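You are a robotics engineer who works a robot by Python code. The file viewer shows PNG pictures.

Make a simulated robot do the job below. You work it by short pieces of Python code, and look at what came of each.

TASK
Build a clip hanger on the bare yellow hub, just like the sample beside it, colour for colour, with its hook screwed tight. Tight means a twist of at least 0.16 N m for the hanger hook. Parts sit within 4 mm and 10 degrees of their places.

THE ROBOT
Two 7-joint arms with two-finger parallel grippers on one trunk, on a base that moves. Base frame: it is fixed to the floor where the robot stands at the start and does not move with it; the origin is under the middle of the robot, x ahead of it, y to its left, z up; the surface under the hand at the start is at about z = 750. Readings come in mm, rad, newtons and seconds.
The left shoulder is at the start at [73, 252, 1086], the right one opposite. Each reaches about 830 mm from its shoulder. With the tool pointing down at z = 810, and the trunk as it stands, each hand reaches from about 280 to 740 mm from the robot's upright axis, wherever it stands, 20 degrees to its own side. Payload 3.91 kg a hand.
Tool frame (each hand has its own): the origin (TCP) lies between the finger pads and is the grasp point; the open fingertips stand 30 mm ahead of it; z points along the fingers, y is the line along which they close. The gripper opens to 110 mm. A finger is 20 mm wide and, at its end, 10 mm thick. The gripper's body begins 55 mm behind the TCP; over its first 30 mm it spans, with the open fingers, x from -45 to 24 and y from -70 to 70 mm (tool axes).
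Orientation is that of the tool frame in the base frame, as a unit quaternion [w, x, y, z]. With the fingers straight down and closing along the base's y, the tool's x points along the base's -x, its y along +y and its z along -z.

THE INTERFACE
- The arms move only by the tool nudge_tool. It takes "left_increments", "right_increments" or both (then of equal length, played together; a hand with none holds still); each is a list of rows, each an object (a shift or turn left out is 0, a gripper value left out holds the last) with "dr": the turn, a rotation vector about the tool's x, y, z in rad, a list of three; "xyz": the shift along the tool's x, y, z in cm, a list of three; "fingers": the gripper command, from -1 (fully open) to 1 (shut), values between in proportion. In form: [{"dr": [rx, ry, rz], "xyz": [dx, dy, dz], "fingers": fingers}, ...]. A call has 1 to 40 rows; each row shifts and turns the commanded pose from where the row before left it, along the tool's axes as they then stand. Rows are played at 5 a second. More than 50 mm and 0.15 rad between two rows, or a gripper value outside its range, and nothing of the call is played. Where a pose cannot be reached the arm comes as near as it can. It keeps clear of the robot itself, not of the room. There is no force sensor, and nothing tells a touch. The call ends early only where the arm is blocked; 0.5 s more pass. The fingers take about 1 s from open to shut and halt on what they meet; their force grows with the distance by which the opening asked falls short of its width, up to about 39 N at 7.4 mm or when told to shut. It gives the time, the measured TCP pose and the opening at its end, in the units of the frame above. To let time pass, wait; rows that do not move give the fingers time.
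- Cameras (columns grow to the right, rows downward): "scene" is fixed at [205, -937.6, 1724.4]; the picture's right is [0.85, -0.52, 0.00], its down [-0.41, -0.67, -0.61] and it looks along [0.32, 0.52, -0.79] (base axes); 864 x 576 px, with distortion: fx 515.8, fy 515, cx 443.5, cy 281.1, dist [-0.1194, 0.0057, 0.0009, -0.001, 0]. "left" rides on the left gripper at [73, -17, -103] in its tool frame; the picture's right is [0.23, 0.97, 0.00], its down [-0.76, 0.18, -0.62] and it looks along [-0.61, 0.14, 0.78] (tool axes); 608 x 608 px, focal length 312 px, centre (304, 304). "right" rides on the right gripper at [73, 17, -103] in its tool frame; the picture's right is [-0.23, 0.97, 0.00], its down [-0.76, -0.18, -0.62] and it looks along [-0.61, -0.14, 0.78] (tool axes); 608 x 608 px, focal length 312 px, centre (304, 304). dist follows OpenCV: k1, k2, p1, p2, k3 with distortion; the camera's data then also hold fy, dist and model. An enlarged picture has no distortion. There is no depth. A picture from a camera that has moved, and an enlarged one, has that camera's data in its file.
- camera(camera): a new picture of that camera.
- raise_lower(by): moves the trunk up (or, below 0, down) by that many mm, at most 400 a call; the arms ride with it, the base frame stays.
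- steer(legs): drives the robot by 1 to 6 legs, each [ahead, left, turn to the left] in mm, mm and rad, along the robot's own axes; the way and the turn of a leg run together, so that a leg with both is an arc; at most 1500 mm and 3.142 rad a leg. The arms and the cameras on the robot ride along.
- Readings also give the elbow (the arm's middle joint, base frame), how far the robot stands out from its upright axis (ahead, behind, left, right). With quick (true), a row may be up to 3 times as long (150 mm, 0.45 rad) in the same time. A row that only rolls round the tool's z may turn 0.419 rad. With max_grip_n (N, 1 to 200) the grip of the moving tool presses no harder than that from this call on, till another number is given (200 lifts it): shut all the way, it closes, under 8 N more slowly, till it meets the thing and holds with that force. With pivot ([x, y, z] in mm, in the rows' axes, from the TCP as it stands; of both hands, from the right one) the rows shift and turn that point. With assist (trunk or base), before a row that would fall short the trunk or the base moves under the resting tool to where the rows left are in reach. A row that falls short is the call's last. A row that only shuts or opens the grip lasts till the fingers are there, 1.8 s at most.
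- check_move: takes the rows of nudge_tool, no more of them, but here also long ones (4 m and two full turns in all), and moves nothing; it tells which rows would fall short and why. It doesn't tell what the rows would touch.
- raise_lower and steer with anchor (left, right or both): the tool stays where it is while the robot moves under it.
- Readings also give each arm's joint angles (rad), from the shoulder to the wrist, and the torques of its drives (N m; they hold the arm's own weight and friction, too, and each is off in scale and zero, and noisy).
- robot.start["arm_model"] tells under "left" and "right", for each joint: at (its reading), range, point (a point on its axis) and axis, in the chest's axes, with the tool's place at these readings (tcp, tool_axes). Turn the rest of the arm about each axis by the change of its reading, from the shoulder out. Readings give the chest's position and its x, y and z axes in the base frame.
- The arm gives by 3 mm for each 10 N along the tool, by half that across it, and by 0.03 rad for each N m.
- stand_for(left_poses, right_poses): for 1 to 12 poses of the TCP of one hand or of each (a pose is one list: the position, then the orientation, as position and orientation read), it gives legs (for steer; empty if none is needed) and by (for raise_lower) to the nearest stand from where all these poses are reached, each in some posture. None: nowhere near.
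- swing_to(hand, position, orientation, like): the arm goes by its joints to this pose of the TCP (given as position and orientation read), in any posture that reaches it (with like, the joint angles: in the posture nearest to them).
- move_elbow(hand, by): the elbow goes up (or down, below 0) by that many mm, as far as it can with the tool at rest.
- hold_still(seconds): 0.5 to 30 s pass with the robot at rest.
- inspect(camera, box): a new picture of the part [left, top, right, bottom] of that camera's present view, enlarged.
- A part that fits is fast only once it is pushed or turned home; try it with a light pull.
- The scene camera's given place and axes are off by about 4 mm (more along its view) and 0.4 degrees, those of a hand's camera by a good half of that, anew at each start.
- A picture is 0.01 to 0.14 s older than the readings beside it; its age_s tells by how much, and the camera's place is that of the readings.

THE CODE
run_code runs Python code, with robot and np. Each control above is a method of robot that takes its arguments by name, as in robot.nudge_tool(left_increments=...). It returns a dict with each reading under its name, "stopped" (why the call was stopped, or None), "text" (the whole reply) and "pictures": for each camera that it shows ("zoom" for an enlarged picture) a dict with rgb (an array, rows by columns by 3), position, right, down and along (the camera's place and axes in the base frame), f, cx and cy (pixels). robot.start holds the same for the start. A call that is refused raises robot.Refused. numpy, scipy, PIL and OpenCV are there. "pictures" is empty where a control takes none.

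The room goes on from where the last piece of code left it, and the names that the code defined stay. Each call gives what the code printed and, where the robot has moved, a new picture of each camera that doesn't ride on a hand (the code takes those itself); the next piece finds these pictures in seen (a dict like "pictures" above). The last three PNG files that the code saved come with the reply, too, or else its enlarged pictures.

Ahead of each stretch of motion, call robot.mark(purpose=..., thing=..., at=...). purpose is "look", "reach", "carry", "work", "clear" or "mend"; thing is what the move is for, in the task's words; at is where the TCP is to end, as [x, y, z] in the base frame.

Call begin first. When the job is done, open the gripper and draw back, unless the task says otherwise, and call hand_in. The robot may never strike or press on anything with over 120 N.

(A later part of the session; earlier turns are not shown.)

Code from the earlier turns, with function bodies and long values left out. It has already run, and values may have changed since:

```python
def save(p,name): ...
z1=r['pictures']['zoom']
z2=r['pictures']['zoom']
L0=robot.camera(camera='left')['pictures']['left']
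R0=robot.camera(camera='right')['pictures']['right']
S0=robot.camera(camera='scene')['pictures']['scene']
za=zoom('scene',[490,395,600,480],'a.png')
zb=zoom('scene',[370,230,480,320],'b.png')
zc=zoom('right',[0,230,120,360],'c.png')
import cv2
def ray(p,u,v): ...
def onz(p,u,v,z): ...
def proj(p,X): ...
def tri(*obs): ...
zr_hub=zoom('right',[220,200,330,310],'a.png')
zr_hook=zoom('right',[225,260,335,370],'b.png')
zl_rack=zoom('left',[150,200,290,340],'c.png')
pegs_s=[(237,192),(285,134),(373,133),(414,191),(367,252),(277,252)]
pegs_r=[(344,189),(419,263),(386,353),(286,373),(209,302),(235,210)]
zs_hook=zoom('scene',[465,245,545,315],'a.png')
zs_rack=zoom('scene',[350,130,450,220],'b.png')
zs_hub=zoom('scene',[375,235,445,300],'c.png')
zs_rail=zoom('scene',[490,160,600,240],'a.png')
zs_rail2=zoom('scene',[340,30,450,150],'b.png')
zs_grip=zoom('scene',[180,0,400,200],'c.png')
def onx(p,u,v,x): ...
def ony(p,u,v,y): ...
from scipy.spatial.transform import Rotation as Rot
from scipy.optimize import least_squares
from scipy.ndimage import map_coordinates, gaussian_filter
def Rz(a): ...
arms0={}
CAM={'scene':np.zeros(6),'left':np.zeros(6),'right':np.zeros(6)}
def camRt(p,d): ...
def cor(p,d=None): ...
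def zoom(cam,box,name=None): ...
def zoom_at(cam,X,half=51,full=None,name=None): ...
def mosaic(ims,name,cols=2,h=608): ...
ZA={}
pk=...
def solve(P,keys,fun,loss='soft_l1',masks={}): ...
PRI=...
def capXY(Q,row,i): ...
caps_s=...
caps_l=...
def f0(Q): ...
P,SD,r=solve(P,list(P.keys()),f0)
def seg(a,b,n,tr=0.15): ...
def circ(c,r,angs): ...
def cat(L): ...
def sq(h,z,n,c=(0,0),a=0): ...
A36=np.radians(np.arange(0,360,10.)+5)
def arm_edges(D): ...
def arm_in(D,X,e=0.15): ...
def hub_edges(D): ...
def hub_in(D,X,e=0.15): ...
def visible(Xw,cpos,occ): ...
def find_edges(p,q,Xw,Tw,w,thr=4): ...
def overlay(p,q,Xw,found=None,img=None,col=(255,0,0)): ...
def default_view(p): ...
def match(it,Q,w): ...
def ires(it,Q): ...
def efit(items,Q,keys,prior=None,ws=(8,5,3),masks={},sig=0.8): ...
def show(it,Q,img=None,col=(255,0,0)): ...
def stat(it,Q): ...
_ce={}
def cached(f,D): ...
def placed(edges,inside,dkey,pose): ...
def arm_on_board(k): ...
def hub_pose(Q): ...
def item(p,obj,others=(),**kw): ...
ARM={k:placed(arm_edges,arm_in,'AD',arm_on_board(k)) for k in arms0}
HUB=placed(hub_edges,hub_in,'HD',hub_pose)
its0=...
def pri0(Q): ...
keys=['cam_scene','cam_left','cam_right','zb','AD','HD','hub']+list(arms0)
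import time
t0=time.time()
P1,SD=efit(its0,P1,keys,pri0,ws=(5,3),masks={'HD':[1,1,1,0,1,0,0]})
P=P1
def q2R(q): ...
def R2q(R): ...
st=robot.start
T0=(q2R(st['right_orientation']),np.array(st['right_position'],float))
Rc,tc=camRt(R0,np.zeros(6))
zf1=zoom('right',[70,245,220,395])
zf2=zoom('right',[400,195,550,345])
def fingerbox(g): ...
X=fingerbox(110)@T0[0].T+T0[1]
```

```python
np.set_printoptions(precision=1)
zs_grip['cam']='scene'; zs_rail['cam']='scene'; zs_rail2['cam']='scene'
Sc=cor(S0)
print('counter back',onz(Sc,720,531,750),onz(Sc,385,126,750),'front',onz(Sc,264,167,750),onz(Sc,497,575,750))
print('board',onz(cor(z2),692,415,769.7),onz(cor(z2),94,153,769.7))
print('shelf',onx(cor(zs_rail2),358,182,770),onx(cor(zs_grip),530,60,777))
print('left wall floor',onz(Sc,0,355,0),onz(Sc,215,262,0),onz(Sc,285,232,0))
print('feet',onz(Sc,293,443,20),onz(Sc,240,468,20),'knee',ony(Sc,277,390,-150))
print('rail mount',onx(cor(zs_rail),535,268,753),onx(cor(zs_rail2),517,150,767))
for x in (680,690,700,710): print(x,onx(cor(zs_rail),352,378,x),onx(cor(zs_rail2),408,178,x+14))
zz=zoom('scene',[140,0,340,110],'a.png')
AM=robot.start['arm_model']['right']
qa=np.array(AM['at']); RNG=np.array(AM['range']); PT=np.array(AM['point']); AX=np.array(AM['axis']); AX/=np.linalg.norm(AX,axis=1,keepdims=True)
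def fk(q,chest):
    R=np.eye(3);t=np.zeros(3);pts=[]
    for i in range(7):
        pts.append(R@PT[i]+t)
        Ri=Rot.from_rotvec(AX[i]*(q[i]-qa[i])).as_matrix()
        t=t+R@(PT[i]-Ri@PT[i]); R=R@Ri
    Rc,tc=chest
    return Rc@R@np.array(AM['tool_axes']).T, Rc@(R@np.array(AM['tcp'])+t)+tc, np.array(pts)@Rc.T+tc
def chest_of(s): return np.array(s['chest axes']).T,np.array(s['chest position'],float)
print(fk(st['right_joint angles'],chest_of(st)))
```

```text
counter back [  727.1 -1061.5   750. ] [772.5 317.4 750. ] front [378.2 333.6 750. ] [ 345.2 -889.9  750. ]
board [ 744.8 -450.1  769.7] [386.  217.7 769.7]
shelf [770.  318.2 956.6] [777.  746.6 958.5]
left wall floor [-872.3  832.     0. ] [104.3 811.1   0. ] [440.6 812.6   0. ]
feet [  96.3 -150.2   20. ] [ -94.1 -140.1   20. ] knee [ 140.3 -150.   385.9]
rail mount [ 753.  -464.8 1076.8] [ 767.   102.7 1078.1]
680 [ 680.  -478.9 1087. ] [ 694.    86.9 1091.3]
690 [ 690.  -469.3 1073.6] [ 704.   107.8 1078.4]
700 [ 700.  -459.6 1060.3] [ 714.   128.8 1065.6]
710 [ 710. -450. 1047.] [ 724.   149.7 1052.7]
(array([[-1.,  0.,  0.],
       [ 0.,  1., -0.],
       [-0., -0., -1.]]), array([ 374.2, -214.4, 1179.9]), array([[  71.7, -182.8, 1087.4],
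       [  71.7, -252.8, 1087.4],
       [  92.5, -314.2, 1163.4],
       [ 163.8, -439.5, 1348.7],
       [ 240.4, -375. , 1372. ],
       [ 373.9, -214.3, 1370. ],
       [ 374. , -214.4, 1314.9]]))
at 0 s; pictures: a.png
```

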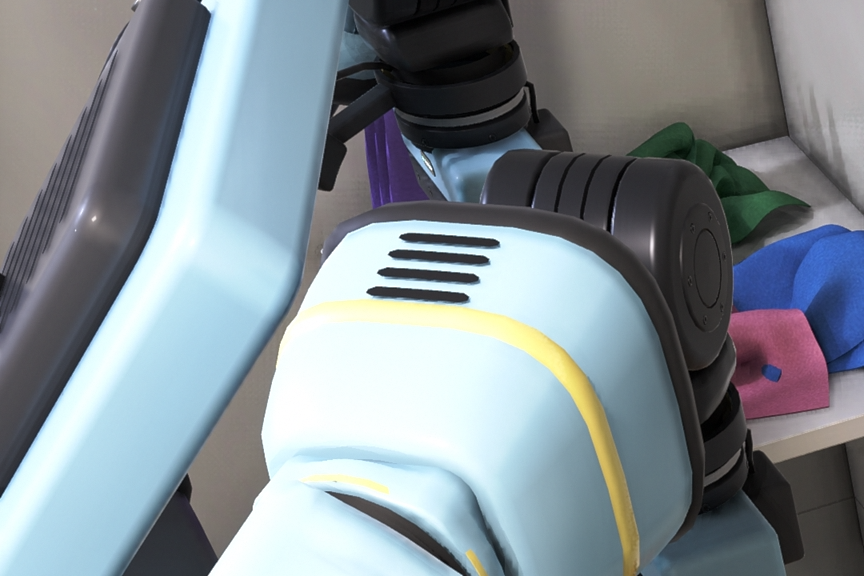

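```python
samp={'t_up':[(401,112),(394,55)],'w_ur':[(508,165),(557,135)],'t_lr':[(528,283),(593,317)],'w_dn':[(431,345),(439,421)],'t_ll':[(317,284),(261,319)],'w_ul':[(308,166),(251,137)]}
z1c=cor(z1)
print(tri((z1c,394,55),(cor(zc),413,402)),tri((z1c,401,112),(cor(zc),292,377)),tri((z1c,251,137),(cor(zc),195,143)))
SP={k:[onz(z1c,*uv,869) for uv in v] for k,v in samp.items()}
cS=np.mean([p for v in SP.values() for p in v],0); print(cS)
for k,v in SP.items(): print(k,[ (round(np.degrees(np.arctan2(*(p-cS)[[1,0]])),1),round(np.linalg.norm(p-cS),1)) for p in v])
ims=[]
for k,v in SP.items():
    for p in v:
        z=zoom_at('scene',p-[0,0,25],half=40)
        u,w=proj(cor(z),p-[0,0,30])[0].astype(int)
        ims.append(z['rgb'][max(w-120,0):w+120,max(u-120,0):u+120])
mosaic(ims,'a.png',cols=4,h=400)
zc2=zoom('right',[10,270,112,372],'b.png'); zc3=zoom('right',[0,215,102,317],'c.png')
```

```text
(array([ 572.8, -658.4,  858.7]), [0.09, 0.09]) (array([ 550.8, -694.5,  859.1]), [0.13, 0.13]) (array([ 455.1, -655.6,  858.3]), [0.05, 0.05])
[ 507.7 -761.4  869. ]
t_up [(np.float64(58.7), np.float64(75.0)), (np.float64(58.6), np.float64(116.7))]
w_ur [(np.float64(-1.3), np.float64(75.2)), (np.float64(-1.5), np.float64(116.3))]
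t_lr [(np.float64(-61.8), np.float64(75.3)), (np.float64(-61.6), np.float64(116.8))]
w_dn [(np.float64(-121.1), np.float64(74.3)), (np.float64(-121.6), np.float64(116.7))]
t_ll [(np.float64(178.6), np.float64(75.2)), (np.float64(178.7), np.float64(116.3))]
w_ul [(np.float64(118.2), np.float64(75.2)), (np.float64(118.6), np.float64(116.5))]
at 0 s; pictures: a.png, b.png, c.png
```

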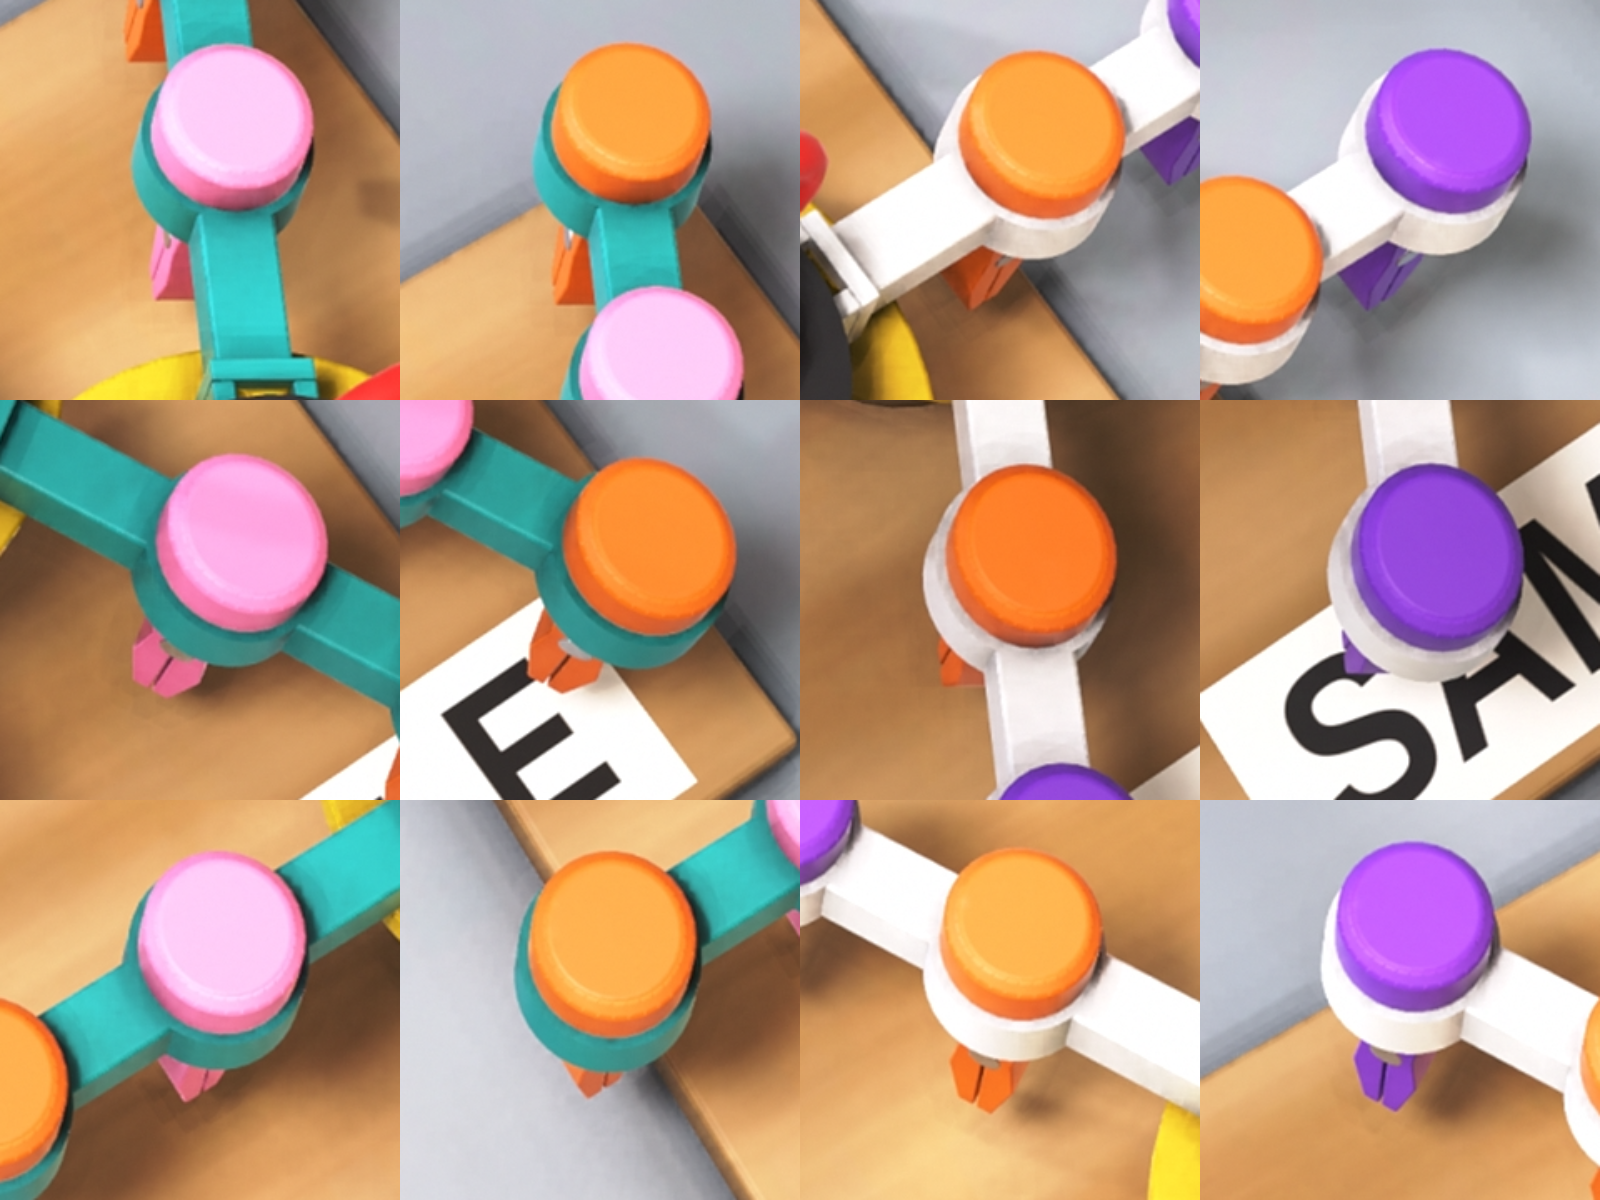

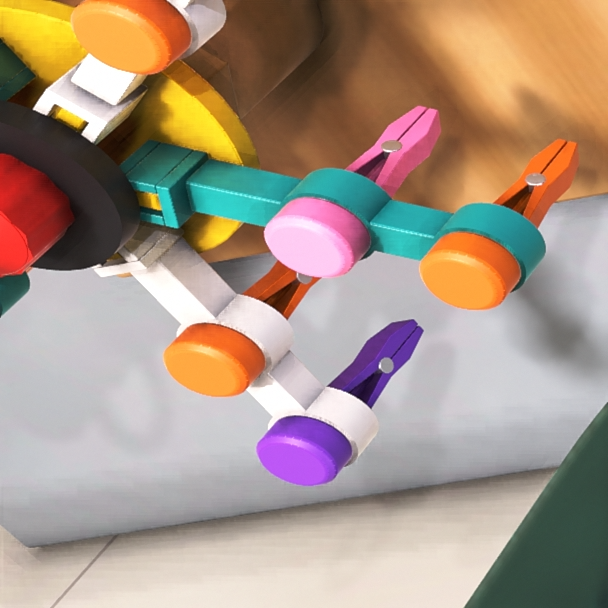

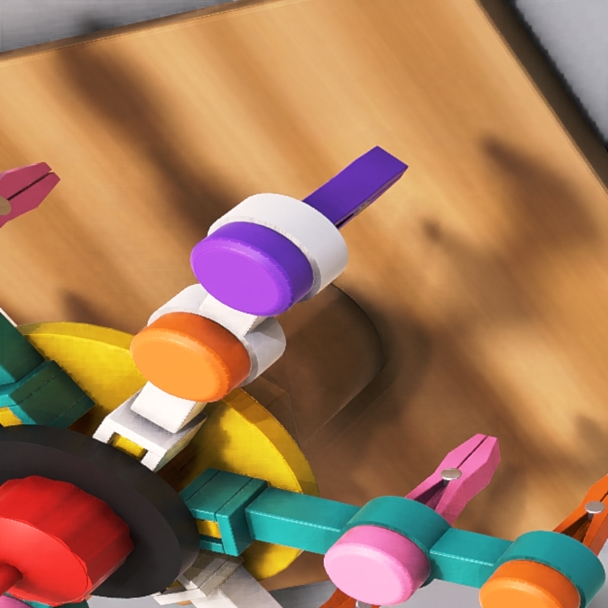

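```python
RD=np.diag([-1.,1,-1])
def toolR(psi,tilt=0):
    # psi: heading of -x_tool (deg); tilt (deg) leans the wrist toward +x_tool, the camera's side
    return Rz(np.radians(psi))@Rot.from_rotvec([0,-np.radians(tilt),0]).as_matrix()@RD
print(toolR(0,20))
def ik(R,t,chest,q0,it=60):
    q=q0.copy()
    for _ in range(it):
        Rq,tq,_p=fk(q,chest); e=np.concatenate([(t-tq)/300,Rot.from_matrix(R@Rq.T).as_rotvec()])
        if np.linalg.norm(e)<1e-4: break
        J=np.zeros((6,7))
        for i in range(7):
            d=np.zeros(7);d[i]=1e-5;R2,t2,_p=fk(q+d,chest); J[:,i]=np.concatenate([(t2-tq)/300,Rot.from_matrix(R2@Rq.T).as_rotvec()])/1e-5
        dq=J.T@np.linalg.solve(J@J.T+1e-4*np.eye(6),e); dq*=min(1,0.2/np.abs(dq).max())
        q=q+dq
    return q,np.linalg.norm(e)
ch0=chest_of(st)
np.set_printoptions(precision=2)
def gp(k,off=19): a=P[k]; return np.array([a[0]+off*np.cos(a[2]),a[1]+off*np.sin(a[2]),802])
H=P['hub'][:3]
def pg(a,r=49,z=880): return np.array([H[0]+r*np.cos(np.radians(a)),H[1]+r*np.sin(np.radians(a)),z])
tests=[('W3',gp('W3'),8.4,0),('p28',pg(28.4),28.4,0),('T3',gp('T3'),58,0),('p88',pg(88.4),88.4,0),('T1',gp('T1'),-52,0),('p-32',pg(-31.6),-31.6,0),('T2',gp('T2'),-152,0),('clipfar',np.array([675,137,858.]),0,20),('clipnear',np.array([670,-73,858.]),0,20),('hook',np.array([685,-400,805.]),-20,20),('hub',pg(0,0,900),0,0)]
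for sh in ([0,0,0],[30,100,0],[60,100,0]):
    ch=(ch0[0],ch0[1]+sh); print(sh)
    for n,t,psi,tl in tests:
        q0=np.array(st['right_joint angles']); q0[6]-=np.radians(psi)
        q,e=ik(toolR(psi,tl),t,ch,q0); print('  ',n,q,round(e,4),fk(q,ch)[2][3].round())
print(RNG)
```

```text
[[-0.9  0.   0.3]
 [ 0.   1.   0. ]
 [-0.3  0.  -0.9]]
[0, 0, 0]
   W3 [-0.85  2.77  0.74  1.   -0.95  1.07 -2.9 ] 0.0001 [ 388. -355. 1124.]
   p28 [-0.49  2.59  0.65  1.58 -1.03  1.02 -2.98] 0.0 [ 335. -411. 1219.]
   T3 [-0.27  2.02  0.3   2.06 -1.54  0.94 -3.43] 0.0 [ 203. -548. 1173.]
   p88 [-0.42  2.6   0.62  1.78 -1.08  0.95 -3.87] 0.0 [ 326. -409. 1238.]
   T1 [-0.94  3.66  0.74  0.64 -0.76  1.17 -1.28] 0.0 [ 351.  -70. 1093.]
   p-32 [-0.48  2.49  0.62  1.57 -1.06  1.04 -2.02] 0.0 [ 319. -440. 1212.]
   T2 [-0.79  3.27  0.75  1.1  -0.87  0.99  0.41] 0.0001 [ 395. -191. 1144.]
   clipfar [-0.96  3.66  0.7   0.35 -0.91  1.11 -2.31] 0.0906 [ 353.  -72. 1084.]
   clipnear [-0.68  3.12  0.68  1.18 -1.12  0.78 -2.18] 0.0 [ 392. -242. 1183.]
   hook [-0.8   2.56  0.66  1.11 -1.26  0.74 -2.35] 0.0 [ 357. -422. 1132.]
   hub [-0.36  2.48  0.6   1.78 -1.09  1.02 -2.43] 0.0 [ 299. -445. 1238.]
[30, 100, 0]
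   W3 [-0.79  2.55  0.69  1.13 -1.    1.04 -3.01] 0.0 [ 385. -324. 1135.]
   p28 [-0.4   2.34  0.56  1.66 -1.13  1.05 -3.11] 0.0 [ 314. -380. 1211.]
   T3 [ 0.21  1.37  0.18  1.95 -1.8   1.5  -3.81] 0.0 [ 110. -480. 1021.]
   p88 [-0.32  2.32  0.52  1.87 -1.2   1.01 -4.  ] 0.0 [ 298. -386. 1224.]
   T1 [-0.69  3.37  0.74  1.33 -0.85  0.87 -1.11] 0.0 [ 410.  -58. 1175.]
   p-32 [-0.39  2.26  0.55  1.6  -1.15  1.09 -2.18] 0.0 [ 296. -401. 1200.]
   T2 [-0.67  3.01  0.68  1.49 -0.99  0.84  0.47] 0.0 [ 421. -178. 1184.]
   clipfar [-0.7   3.37  0.69  1.03 -1.03  0.84 -2.09] 0.0 [ 412.  -59. 1169.]
   clipnear [-0.57  2.87  0.61  1.49 -1.28  0.67 -2.13] 0.0 [ 403. -226. 1213.]
   hook [-0.79  2.36  0.66  1.09 -1.23  0.73 -2.58] 0.0 [ 350. -374. 1125.]
   hub [-0.25  2.2   0.5   1.82 -1.21  1.11 -2.59] 0.0 [ 267. -413. 1216.]
[60, 100, 0]
   W3 [-0.71  2.48  0.64  1.31 -1.06  0.98 -2.92] 0.0001 [ 399. -343. 1151.]
   p28 [-0.33  2.29  0.52  1.79 -1.19  1.04 -3.04] 0.0 [ 324. -394. 1215.]
   T3 [ 0.13  1.14  0.41  2.04 -1.94  1.71 -3.88] 0.0 [ 106. -461.  960.]
   p88 [-0.25  2.27  0.47  1.99 -1.26  1.01 -3.93] 0.0 [ 309. -400. 1226.]
   T1 [-0.63  3.38  0.73  1.46 -0.86  0.8  -1.02] 0.0 [ 434.  -55. 1192.]
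   p-32 [-0.31  2.19  0.5   1.73 -1.21  1.09 -2.12] 0.0 [ 302. -416. 1202.]
   T2 [-0.62  3.    0.66  1.62 -1.03  0.78  0.56] 0.0 [ 445. -180. 1200.]
   clipfar [-0.62  3.36  0.67  1.21 -1.06  0.77 -1.97] 0.0 [ 434.  -61. 1195.]
   clipnear [-0.5   2.86  0.57  1.63 -1.35  0.63 -2.  ] 0.0 [ 423. -230. 1231.]
   hook [-0.7   2.29  0.59  1.27 -1.33  0.7  -2.46] 0.0 [ 359. -392. 1141.]
   hub [-0.16  2.13  0.45  1.94 -1.27  1.13 -2.53] 0.0 [ 274. -427. 1214.]
[[-1.15  2.97]
 [-0.4   2.57]
 [-2.57  2.57]
 [ 0.03  2.51]
 [-2.86  2.86]
 [-2.01  2.01]
 [-3.    3.  ]]
at 0 s; pictures: none, as the robot has not moved
```

```python
np.set_printoptions(precision=2)
print('cabinet behind',onz(Sc,140,553,0),onz(Sc,0,452,0),onz(Sc,140,575,0))
print('cab front', onz(Sc,330,335,0), onz(Sc,460,575,0))
def cyl_edges(D):
    r,h,ri=D; A=np.radians(np.arange(0,360,7.5))
    L=[circ((0,0,h),r,A),circ((0,0,0),r,A)]
    if ri>0: L+=[circ((0,0,0),ri,A36)]
    return cat(L)
def cyl_in(D,X,e=0.15):
    r,h,ri=D; q=np.hypot(X[...,0],X[...,1]); return (q<r-e)&(q>ri+e*(ri>0)-1e-6)&(X[...,2]>e)&(X[...,2]<h-e)
d=tri((cor(zb),637,437),(cor(zr_hub),132,386)); print('disc',d)
P['disc']=d[0][:2].copy(); P['DD']=np.array([29,8,4.5])
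DISC=placed(cyl_edges,cyl_in,'DD',lambda Q:(np.eye(3),np.array([*Q['disc'],Q['zb'][0]])))
itd=[item(zb,DISC),item(zr_hub,DISC,[HUB[1]])]
P,SD=efit(itd,P,['disc','DD'],ws=(10,6,3)); print(P['disc'],P['DD'],[stat(i,P) for i in itd])
hs_=cor(zs_hook);hr_=cor(zr_hook)
print('knob top',tri((hs_,414,298),(hr_,143,322)),'hook tip',tri((hs_,469,214),(hr_,148,405)),'hook apex',tri((hs_,455,184),(hr_,140,424)))
zs_hook2=zoom('scene',[467,256,539,304]); zr_hook2=zoom('right',[205,275,300,370])
zs_disc=zoom('scene',[421,275,493,323])
mosaic([show(itd[0],P),show(itd[1],P)],'a.png')
mosaic([zs_hook2['rgb'],zr_hook2['rgb']],'b.png')
print('clip tip',tri((cor(zc2),564,141),(cor(z1),383,95)))
print('sample knob top',tri((cor(za),400,268),(cor(zc),2,383)))
```

```text
cabinet behind [-487.45 -234.17    0.  ] [-909.4  372.2    0. ] [-506.94 -299.95    0.  ]
cab front [389.99 192.72   0.  ] [ 360.39 -791.71    0.  ]
disc (array([ 590.38, -380.66,  777.27]), [0.58, 0.58])
[ 590.68 -380.77] [29.    7.57  4.96] [(84, 86, 0.2), (78, 80, 0.22)]
knob top (array([ 700.51, -403.02,  790.04]), [0.6, 0.6]) hook tip (array([ 716.5 , -403.03,  818.21]), [0.25, 0.25]) hook apex (array([ 710.6 , -401.94,  834.16]), [0.39, 0.39])
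clip tip (array([ 571.7 , -659.27,  795.1 ]), [1.67, 1.67])
sample knob top (array([ 511.35, -759.96,  890.07]), [0.52, 0.52])
at 0 s; pictures: a.png, b.png
```

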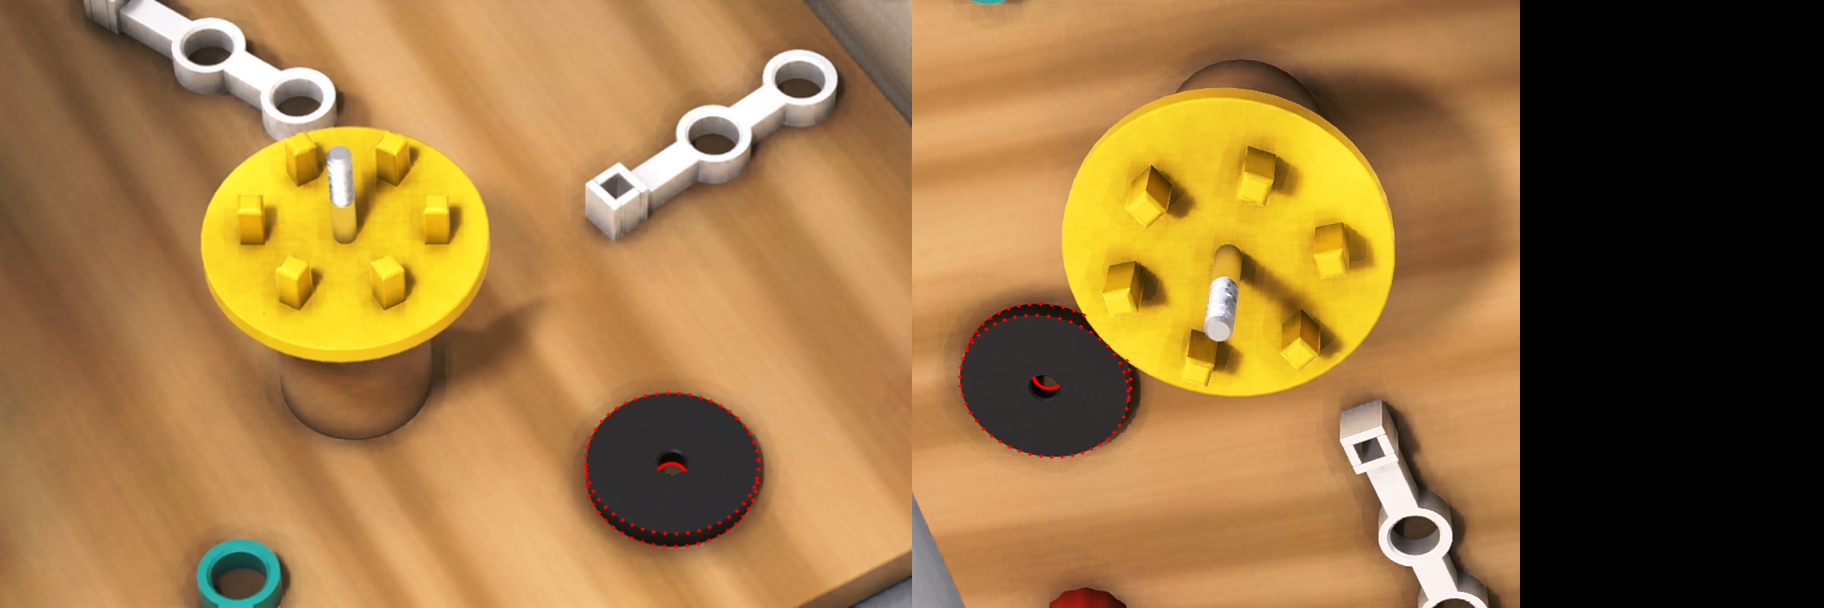

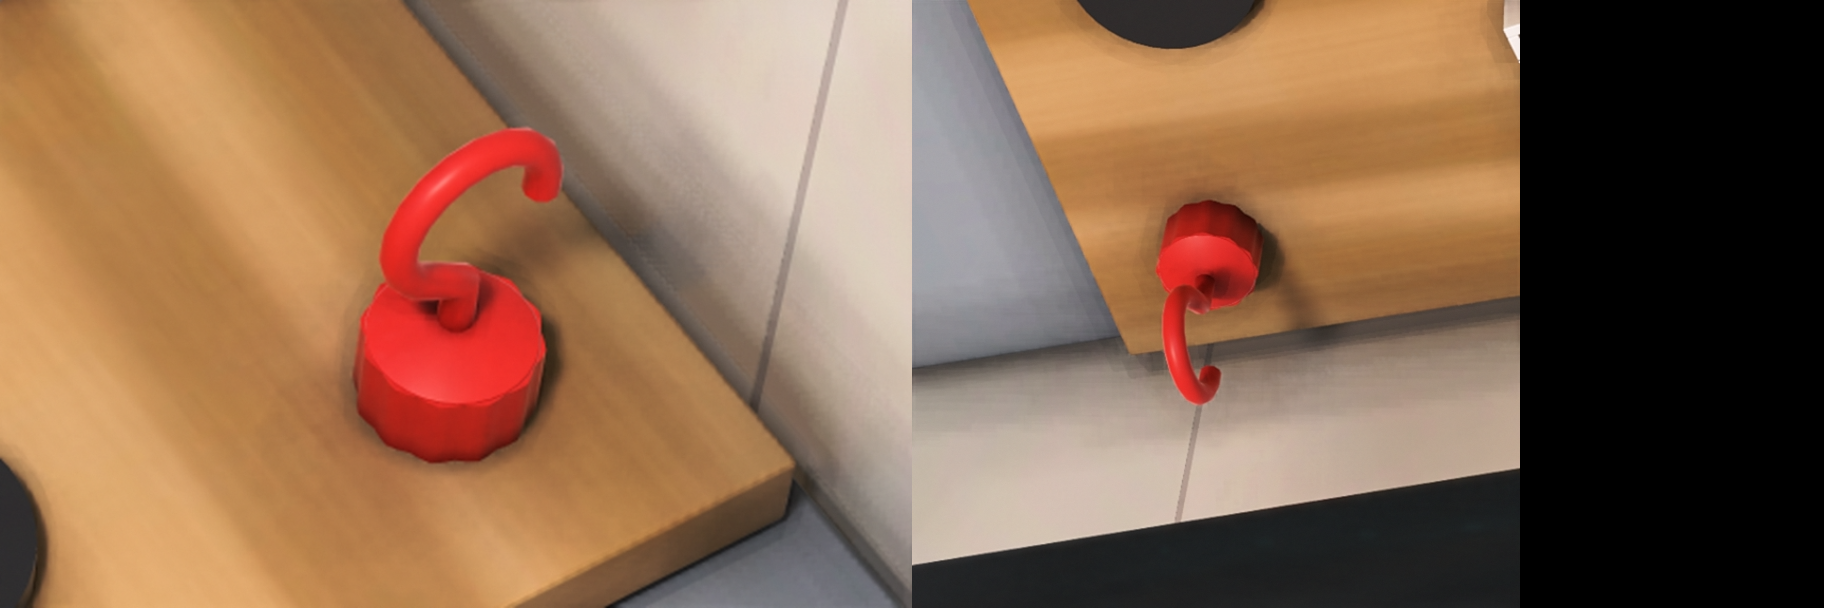

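```python
zz=zoom('scene',[0,310,400,576],'a.png')
AM=robot.start['arm_model']['left']
qa=np.array(AM['at']); RNG=np.array(AM['range']); PT=np.array(AM['point']); AX=np.array(AM['axis']); AX/=np.linalg.norm(AX,axis=1,keepdims=True)
def jac(q,chest):
    R=np.eye(3);t=np.zeros(3);pts=[];axs=[]
    for i in range(7):
        pts.append(R@PT[i]+t); axs.append(R@AX[i])
        Ri=Rot.from_rotvec(AX[i]*(q[i]-qa[i])).as_matrix()
        t=t+R@(PT[i]-Ri@PT[i]); R=R@Ri
    Rc,tc=chest; tcp=R@np.array(AM['tcp'])+t; pts=np.array(pts);axs=np.array(axs)
    J=np.vstack([Rc@np.cross(axs,tcp-pts).T,Rc@axs.T])
    return Rc@R@np.array(AM['tool_axes']).T,Rc@tcp+tc,J
def ik(R,t,chest,q0,it=80):
    q=q0.copy(); mid=RNG.mean(1); hw=(RNG[:,1]-RNG[:,0])/2
    for _ in range(it):
        Rq,tq,J=jac(q,chest); J=J/np.array([300]*3+[1]*3)[:,None]
        e=np.concatenate([(t-tq)/300,Rot.from_matrix(R@Rq.T).as_rotvec()])
        Ji=J.T@np.linalg.inv(J@J.T+1e-4*np.eye(6))
        g=-0.1*((q-mid)/hw)**5
        dq=Ji@e+(np.eye(7)-Ji@J)@g; dq*=min(1,0.2/np.abs(dq).max())
        q=np.clip(q+dq,RNG[:,0],RNG[:,1])
    return q,np.linalg.norm(e)
tests=[('W1',gp('W1'),-93,0),('W2',gp('W2'),-68,0),('W3',gp('W3'),8.4,0),('T1',gp('T1'),-52,0),('T2',gp('T2'),-152,0),('T3',gp('T3'),58,0)]
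tests+=[('p%d'%a,pg(a),a,0) for a in (28,88,148,-32,-92,-152,-212)]
tests+=[('clipfar',np.array([675,137,858.]),0,18),('clipnear',np.array([670,-73,858.]),0,18),('hook',np.array([692,-403,800.]),0,20),('hub',pg(0,0,900),0,0),('r148',pg(148,118,950),-30,18),('r208',pg(208,118,890),30,18),('r-32',pg(-32,118,890),-30,18),('r-92',pg(-92,118,890),-90,18),('r-92',pg(-92,118,890),90,18),('r88',pg(88,118,890),90,18)]
for sh in ([20,-400,0],):
    ch=(ch0[0],ch0[1]+sh); print(sh)
    for n,t,psi,tl in tests:
        q0=np.array([2.,0.8,-1.3,1.5,1.6,-1.4,0.6]); q0[6]=np.clip(q0[6]+np.radians(psi),-2.9,2.9)
        q,e=ik(toolR(psi,tl),t,ch,q0); print('  ',n,psi,q,round(e,4),fk(q,ch)[2][3].round())
poses=[[*map(float,t),*R2q(toolR(psi,tl))] for n,t,psi,tl in tests if n in('W3','T1','T3','T2','clipfar','hook','r-32','r-92','p-32','r148')]
print(robot.stand_for(left_poses=poses)['text'])
```

```text
[20, -400, 0]
   W1 -93 [ 1.67  1.34 -1.35  1.88  1.41 -1.4  -1.08] 0.0 [ 189.  169. 1049.]
   W2 -68 [ 1.85  0.92 -1.51  1.75  1.39 -1.46 -0.35] 0.0 [ 311.   97. 1032.]
   W3 8.4 [ 1.91  0.29 -1.52  1.05  1.41 -1.48  0.91] 0.0 [ 413.  -82. 1026.]
   T1 -52 [ 1.74  1.2  -1.34  1.29  1.48 -1.42 -0.82] 0.0 [ 232.  151. 1040.]
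   T2 -152 [ 1.84  0.99 -1.46  1.44  1.44 -1.44 -2.19] 0.0 [ 294.  112. 1036.]
   T3 58 [ 1.85  0.25 -1.6   1.91  1.3  -1.56  2.68] 0.0 [ 410.  -96. 1002.]
   p28 28 [ 2.09  0.52 -1.6   1.61  1.56 -1.53  1.58] 0.0 [ 395.   -8. 1082.]
   p88 88 [ 2.08  0.66 -1.59  1.82  1.54 -1.54  2.7 ] 0.0 [ 374.   30. 1079.]
   p148 148 [ 1.34  0.3  -0.67  2.02  0.86 -2.01  3.  ] 0.7544 [341. -70. 879.]
   p-32 -32 [ 2.1   0.4  -1.61  1.55  1.56 -1.53  0.59] 0.0 [ 410.  -47. 1083.]
   p-92 -92 [ 2.11  0.39 -1.63  1.7   1.57 -1.52 -0.3 ] 0.0 [ 411.  -50. 1087.]
   p-152 -152 [ 2.12  0.5  -1.63  1.91  1.56 -1.51 -1.25] 0.0 [ 398.  -15. 1088.]
   p-212 -212 [ 2.11  0.64 -1.63  1.97  1.55 -1.52 -2.37] 0.0 [ 376.   27. 1086.]
   clipfar 0 [ 1.85  0.92 -1.22  0.93  1.37 -1.27 -0.03] 0.0 [ 310.  100. 1040.]
   clipnear 0 [ 1.89  0.81 -1.37  1.41  1.24 -1.33  0.6 ] 0.0 [ 338.   71. 1038.]
   hook 0 [ 1.85 -0.01 -1.46  0.9   1.02 -1.29  0.95] 0.0 [ 414. -181. 1007.]
   hub 0 [ 2.15  0.53 -1.61  1.77  1.6  -1.54  1.25] 0.0 [ 394.   -8. 1098.]
   r148 -30 [ 2.12  0.95 -1.42  2.41  1.45 -1.49  0.95] 0.0 [ 311.  104. 1096.]
   r208 30 [ 2.25  0.31 -1.75  2.16  1.38 -1.61  2.37] 0.0 [ 415.  -75. 1127.]
   r-32 -30 [ 2.    0.37 -1.47  1.5   1.29 -1.37  0.62] 0.0 [ 412.  -58. 1056.]
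   r-92 -90 [ 1.97  0.36 -1.45  1.69  1.53 -1.36 -0.26] 0.0 [ 411.  -59. 1046.]
   r-92 90 [ 2.27 -0.   -1.84  1.39  1.72 -1.65  2.92] 0.0 [ 421. -179. 1135.]
   r88 90 [ 2.23  0.67 -1.77  1.82  1.5  -1.71  2.71] 0.0 [ 370.   34. 1114.]
legs: [[0.0, -75.0, 0.0], [0.0, 0.0, -1.047]]
by: -200.0
at 0 s; pictures: scene, a.png
```

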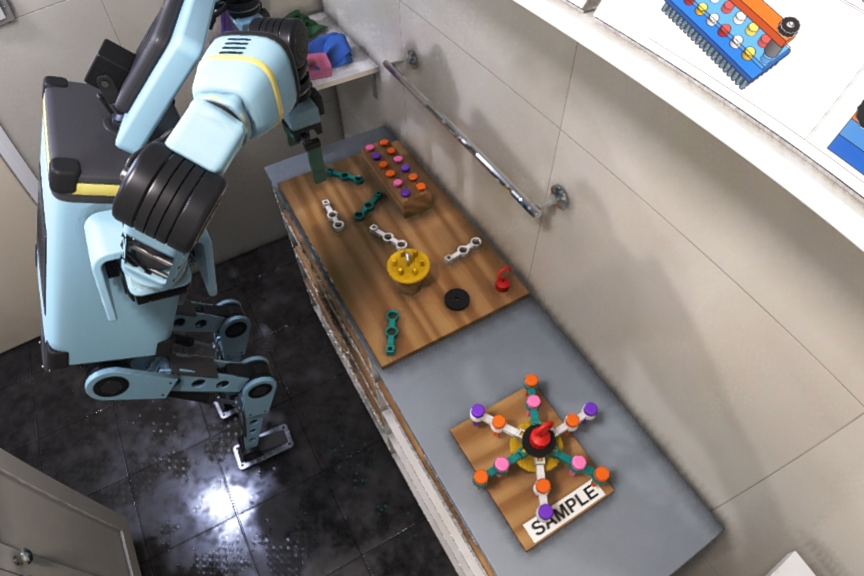

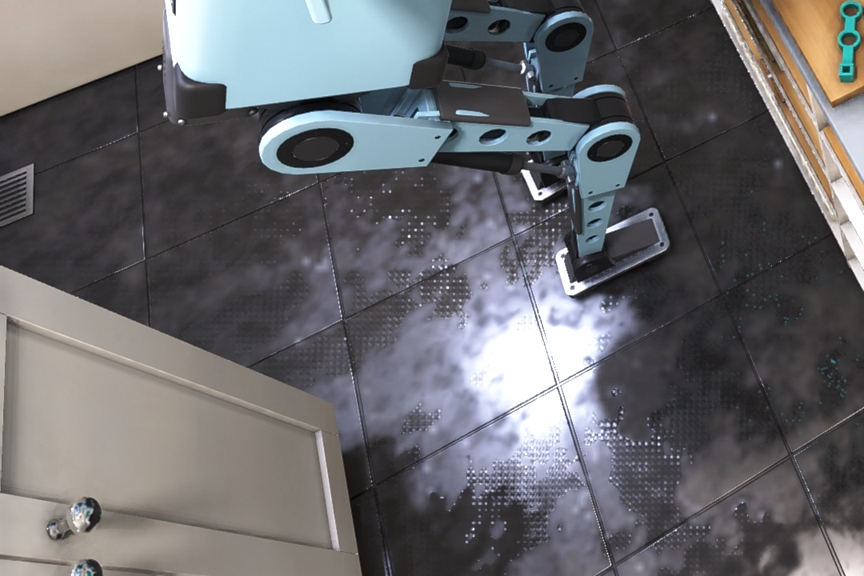

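```python
zlf1=zoom('left',[40,190,200,350]); zlf2=zoom('left',[390,245,550,405])
TL0=(q2R(st['left_orientation']),np.array(st['left_position'],float))
Rc,tc=camRt(L0,np.zeros(6)); print(TL0[0].T@Rc, TL0[0].T@(tc-TL0[1]))
X=fingerbox(110)@TL0[0].T+TL0[1]
mosaic([overlay(z,cor(z,np.zeros(6)),X,img=overlay(z,cor(z),X),col=(255,255,0)) for z in (zlf1,zlf2)],'a.png')
robot.mark(purpose='reach',thing='white arm',at=[640,-275,803])
r=robot.steer(legs=[[20,-400,0]]); print(r['text']); last=r
L1=robot.camera(camera='left')['pictures']['left']; R1=robot.camera(camera='right')['pictures']['right']; L1['cam']='left'; R1['cam']='right'
mosaic([L1['rgb'],R1['rgb']],'b.png')
```

```text
[[ 0.23 -0.76 -0.61]
 [ 0.97  0.18  0.14]
 [ 0.   -0.62  0.78]] [  72.73  -16.45 -102.53]
clock: 4.3
left_position: [428.1, -246.2, 1174.9]
left_orientation: [0.001, -0.005, 1.0, 0.0]
left_finger_gap: 109.9
left_joint angles: [2.543, 0.569, -1.234, 1.787, 2.101, -2.011, 1.405]
left_joint torques: [15.1, -1.22, 6.97, -1.93, 0.01, -0.1, 0.02]
left_elbow: [355.2, 17.5, 1220.2]
right_position: [398.2, -604.4, 1179.2]
right_orientation: [0.0, -0.003, 1.0, 0.0]
right_finger_gap: 110.1
right_joint angles: [0.269, 2.48, 0.85, 1.925, -0.632, 1.56, -2.264]
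right_joint torques: [8.96, 3.17, 4.6, -6.45, 0.01, -0.03, 0.14]
right_elbow: [191.9, -830.8, 1347.1]
trunk travel left (down, up): [-350.0, 164.0]
robot x, y, heading: [18.4, -391.3, 0.004]
stands out: [454.0, 306.0, 480.0, 517.0]
chest position: [77.8, -392.4, 1095.3]
chest axes: [[0.8595, 0.0068, -0.5112], [-0.0077, 1.0, 0.0003], [0.5112, 0.0037, 0.8595]]
at 4 s; pictures: scene, a.png, b.png
```

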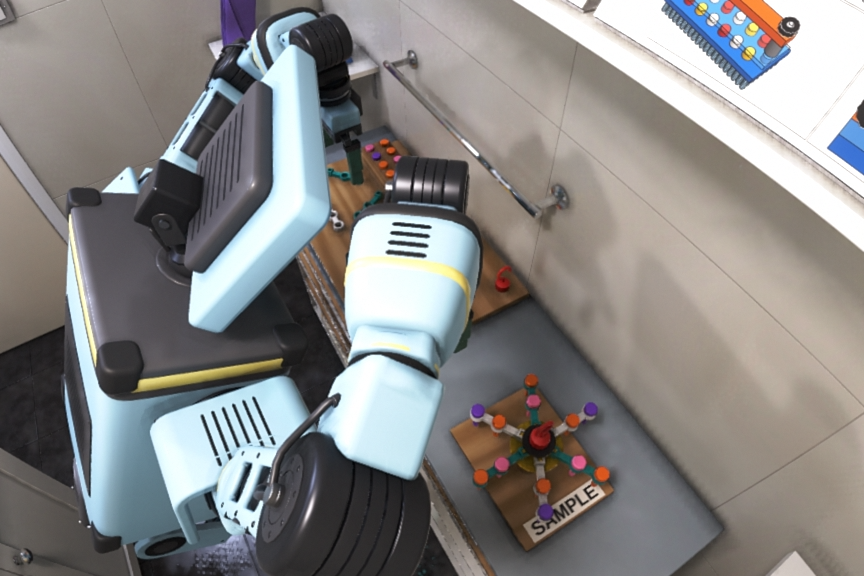

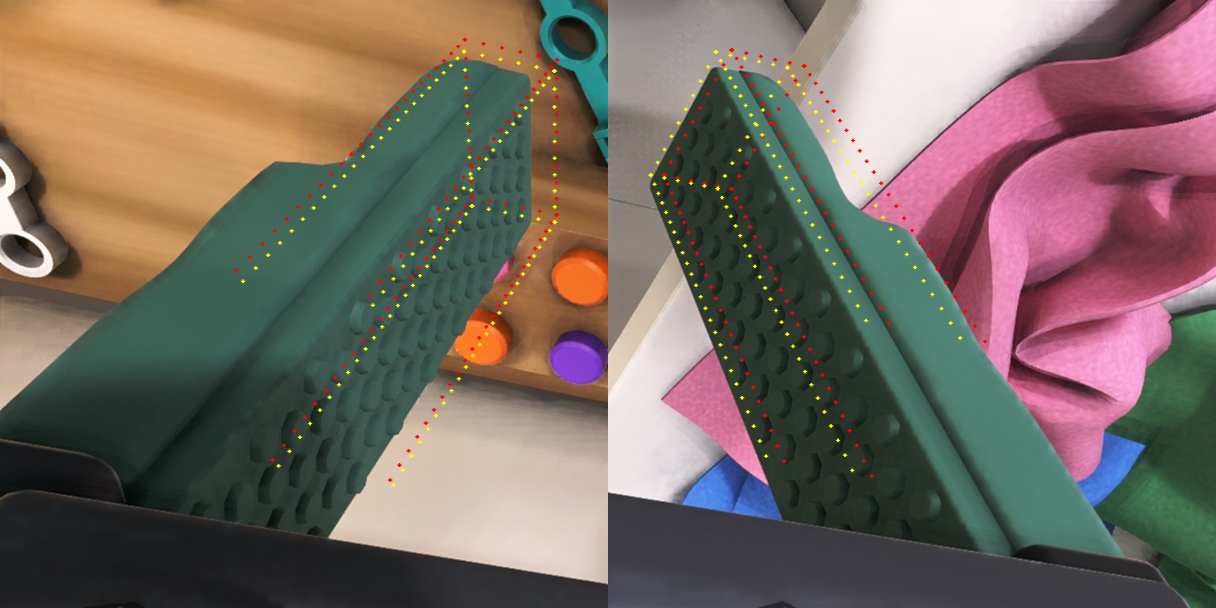

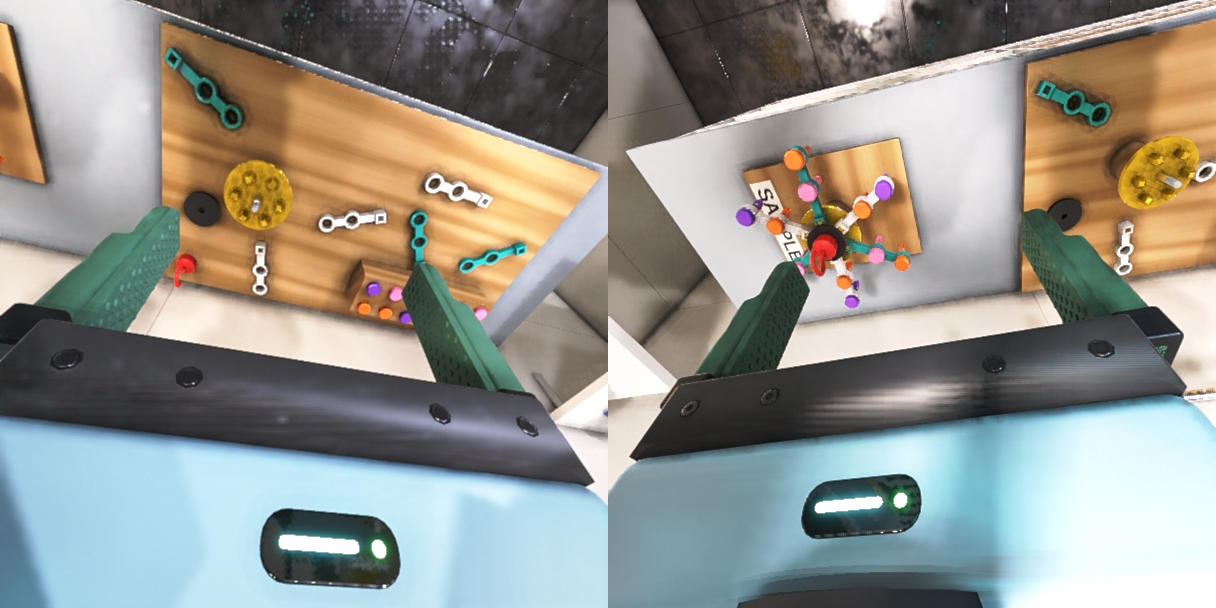

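```python
def Tof(r,h='left'): return q2R(r[h+'_orientation']),np.array(r[h+'_position'],float)
T1_=Tof(last); Rc,tc=camRt(L1,np.zeros(6)); np.set_printoptions(precision=4); print(T1_[0].T@Rc, T1_[0].T@(tc-T1_[1]))
def finger_occ(T,gap):
    R,t=T
    def mk(Q):
        def f(Y):
            Z=(Y-t)@R; x,y,z=Z[...,0],abs(Z[...,1]),Z[...,2]
            return ((abs(x)<11.5)&(y>gap/2-0.5)&(y<gap/2+np.where(z>8,11,17))&(z<31)&(z>-60))|((abs(x)<17)&(y>gap/2-1)&(y<gap/2+28)&(z<-32)&(z>-60))|((z<-52)&(x<26)&(x>-50)&(abs(y)<75))
        return f
    return mk
for it in its0:
    it['p']['vid']={'left':'v0l','right':'v0r','scene':None}[it['p']['cam']]
VIEWS=['v0l','v0r','v1l','v1r']
for v in VIEWS: P[v]=np.zeros(6)
FL=finger_occ(T1_,110); FR=finger_occ(Tof(last,'right'),110)
def armc(k): a=P[k]; return np.array([a[0]+43*np.cos(a[2]),a[1]+43*np.sin(a[2]),780])
its1=[]
for k in arms0:
    z=zoom_at('left',armc(k),52,L1); z['vid']='v1l'; its1.append(item(z,ARM[k],[FL,HUB[1]],name=(k,'l1')))
z=zoom_at('left',P['hub'][:3],52,L1); z['vid']='v1l'; its1.append(item(z,HUB,[FL],name=('hub','l1'))); zl1_hub=z
z=zoom_at('left',[*P['disc'],775],52,L1); z['vid']='v1l'; its1.append(item(z,DISC,[FL,HUB[1]],name=('disc','l1'))); zl1_disc=z
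for k in ('T3','W3'):
    z=zoom_at('right',armc(k),52,R1); z['vid']='v1r'; its1.append(item(z,ARM[k],[FR,HUB[1]],name=(k,'r1')))
z=zoom_at('right',P['hub'][:3],52,R1); z['vid']='v1r'; its1.append(item(z,HUB,[FR],name=('hub','r1'))); zr1_hub=z
zl1_rack=zoom_at('left',[650,-50,830],55,L1); zl1_rack['vid']='v1l'
zl1_hook=zoom_at('left',[700,-403,800],52,L1); zl1_hook['vid']='v1l'
zr1_s=zoom_at('right',[511,-758,880],52,R1); zr1_s['vid']='v1r'
mosaic([show(its1[i],P) for i in (0,2,5,6,8,10)],'a.png',cols=3)
mosaic([zl1_rack['rgb'],zl1_hook['rgb'],zr1_s['rgb']],'b.png',cols=3)
```

```text
[[ 0.2267 -0.7621 -0.6065]
 [ 0.974   0.1777  0.1408]
 [ 0.0005 -0.6226  0.7825]] [  73.8474  -14.8613 -102.5477]
at 4 s; pictures: a.png, b.png
```

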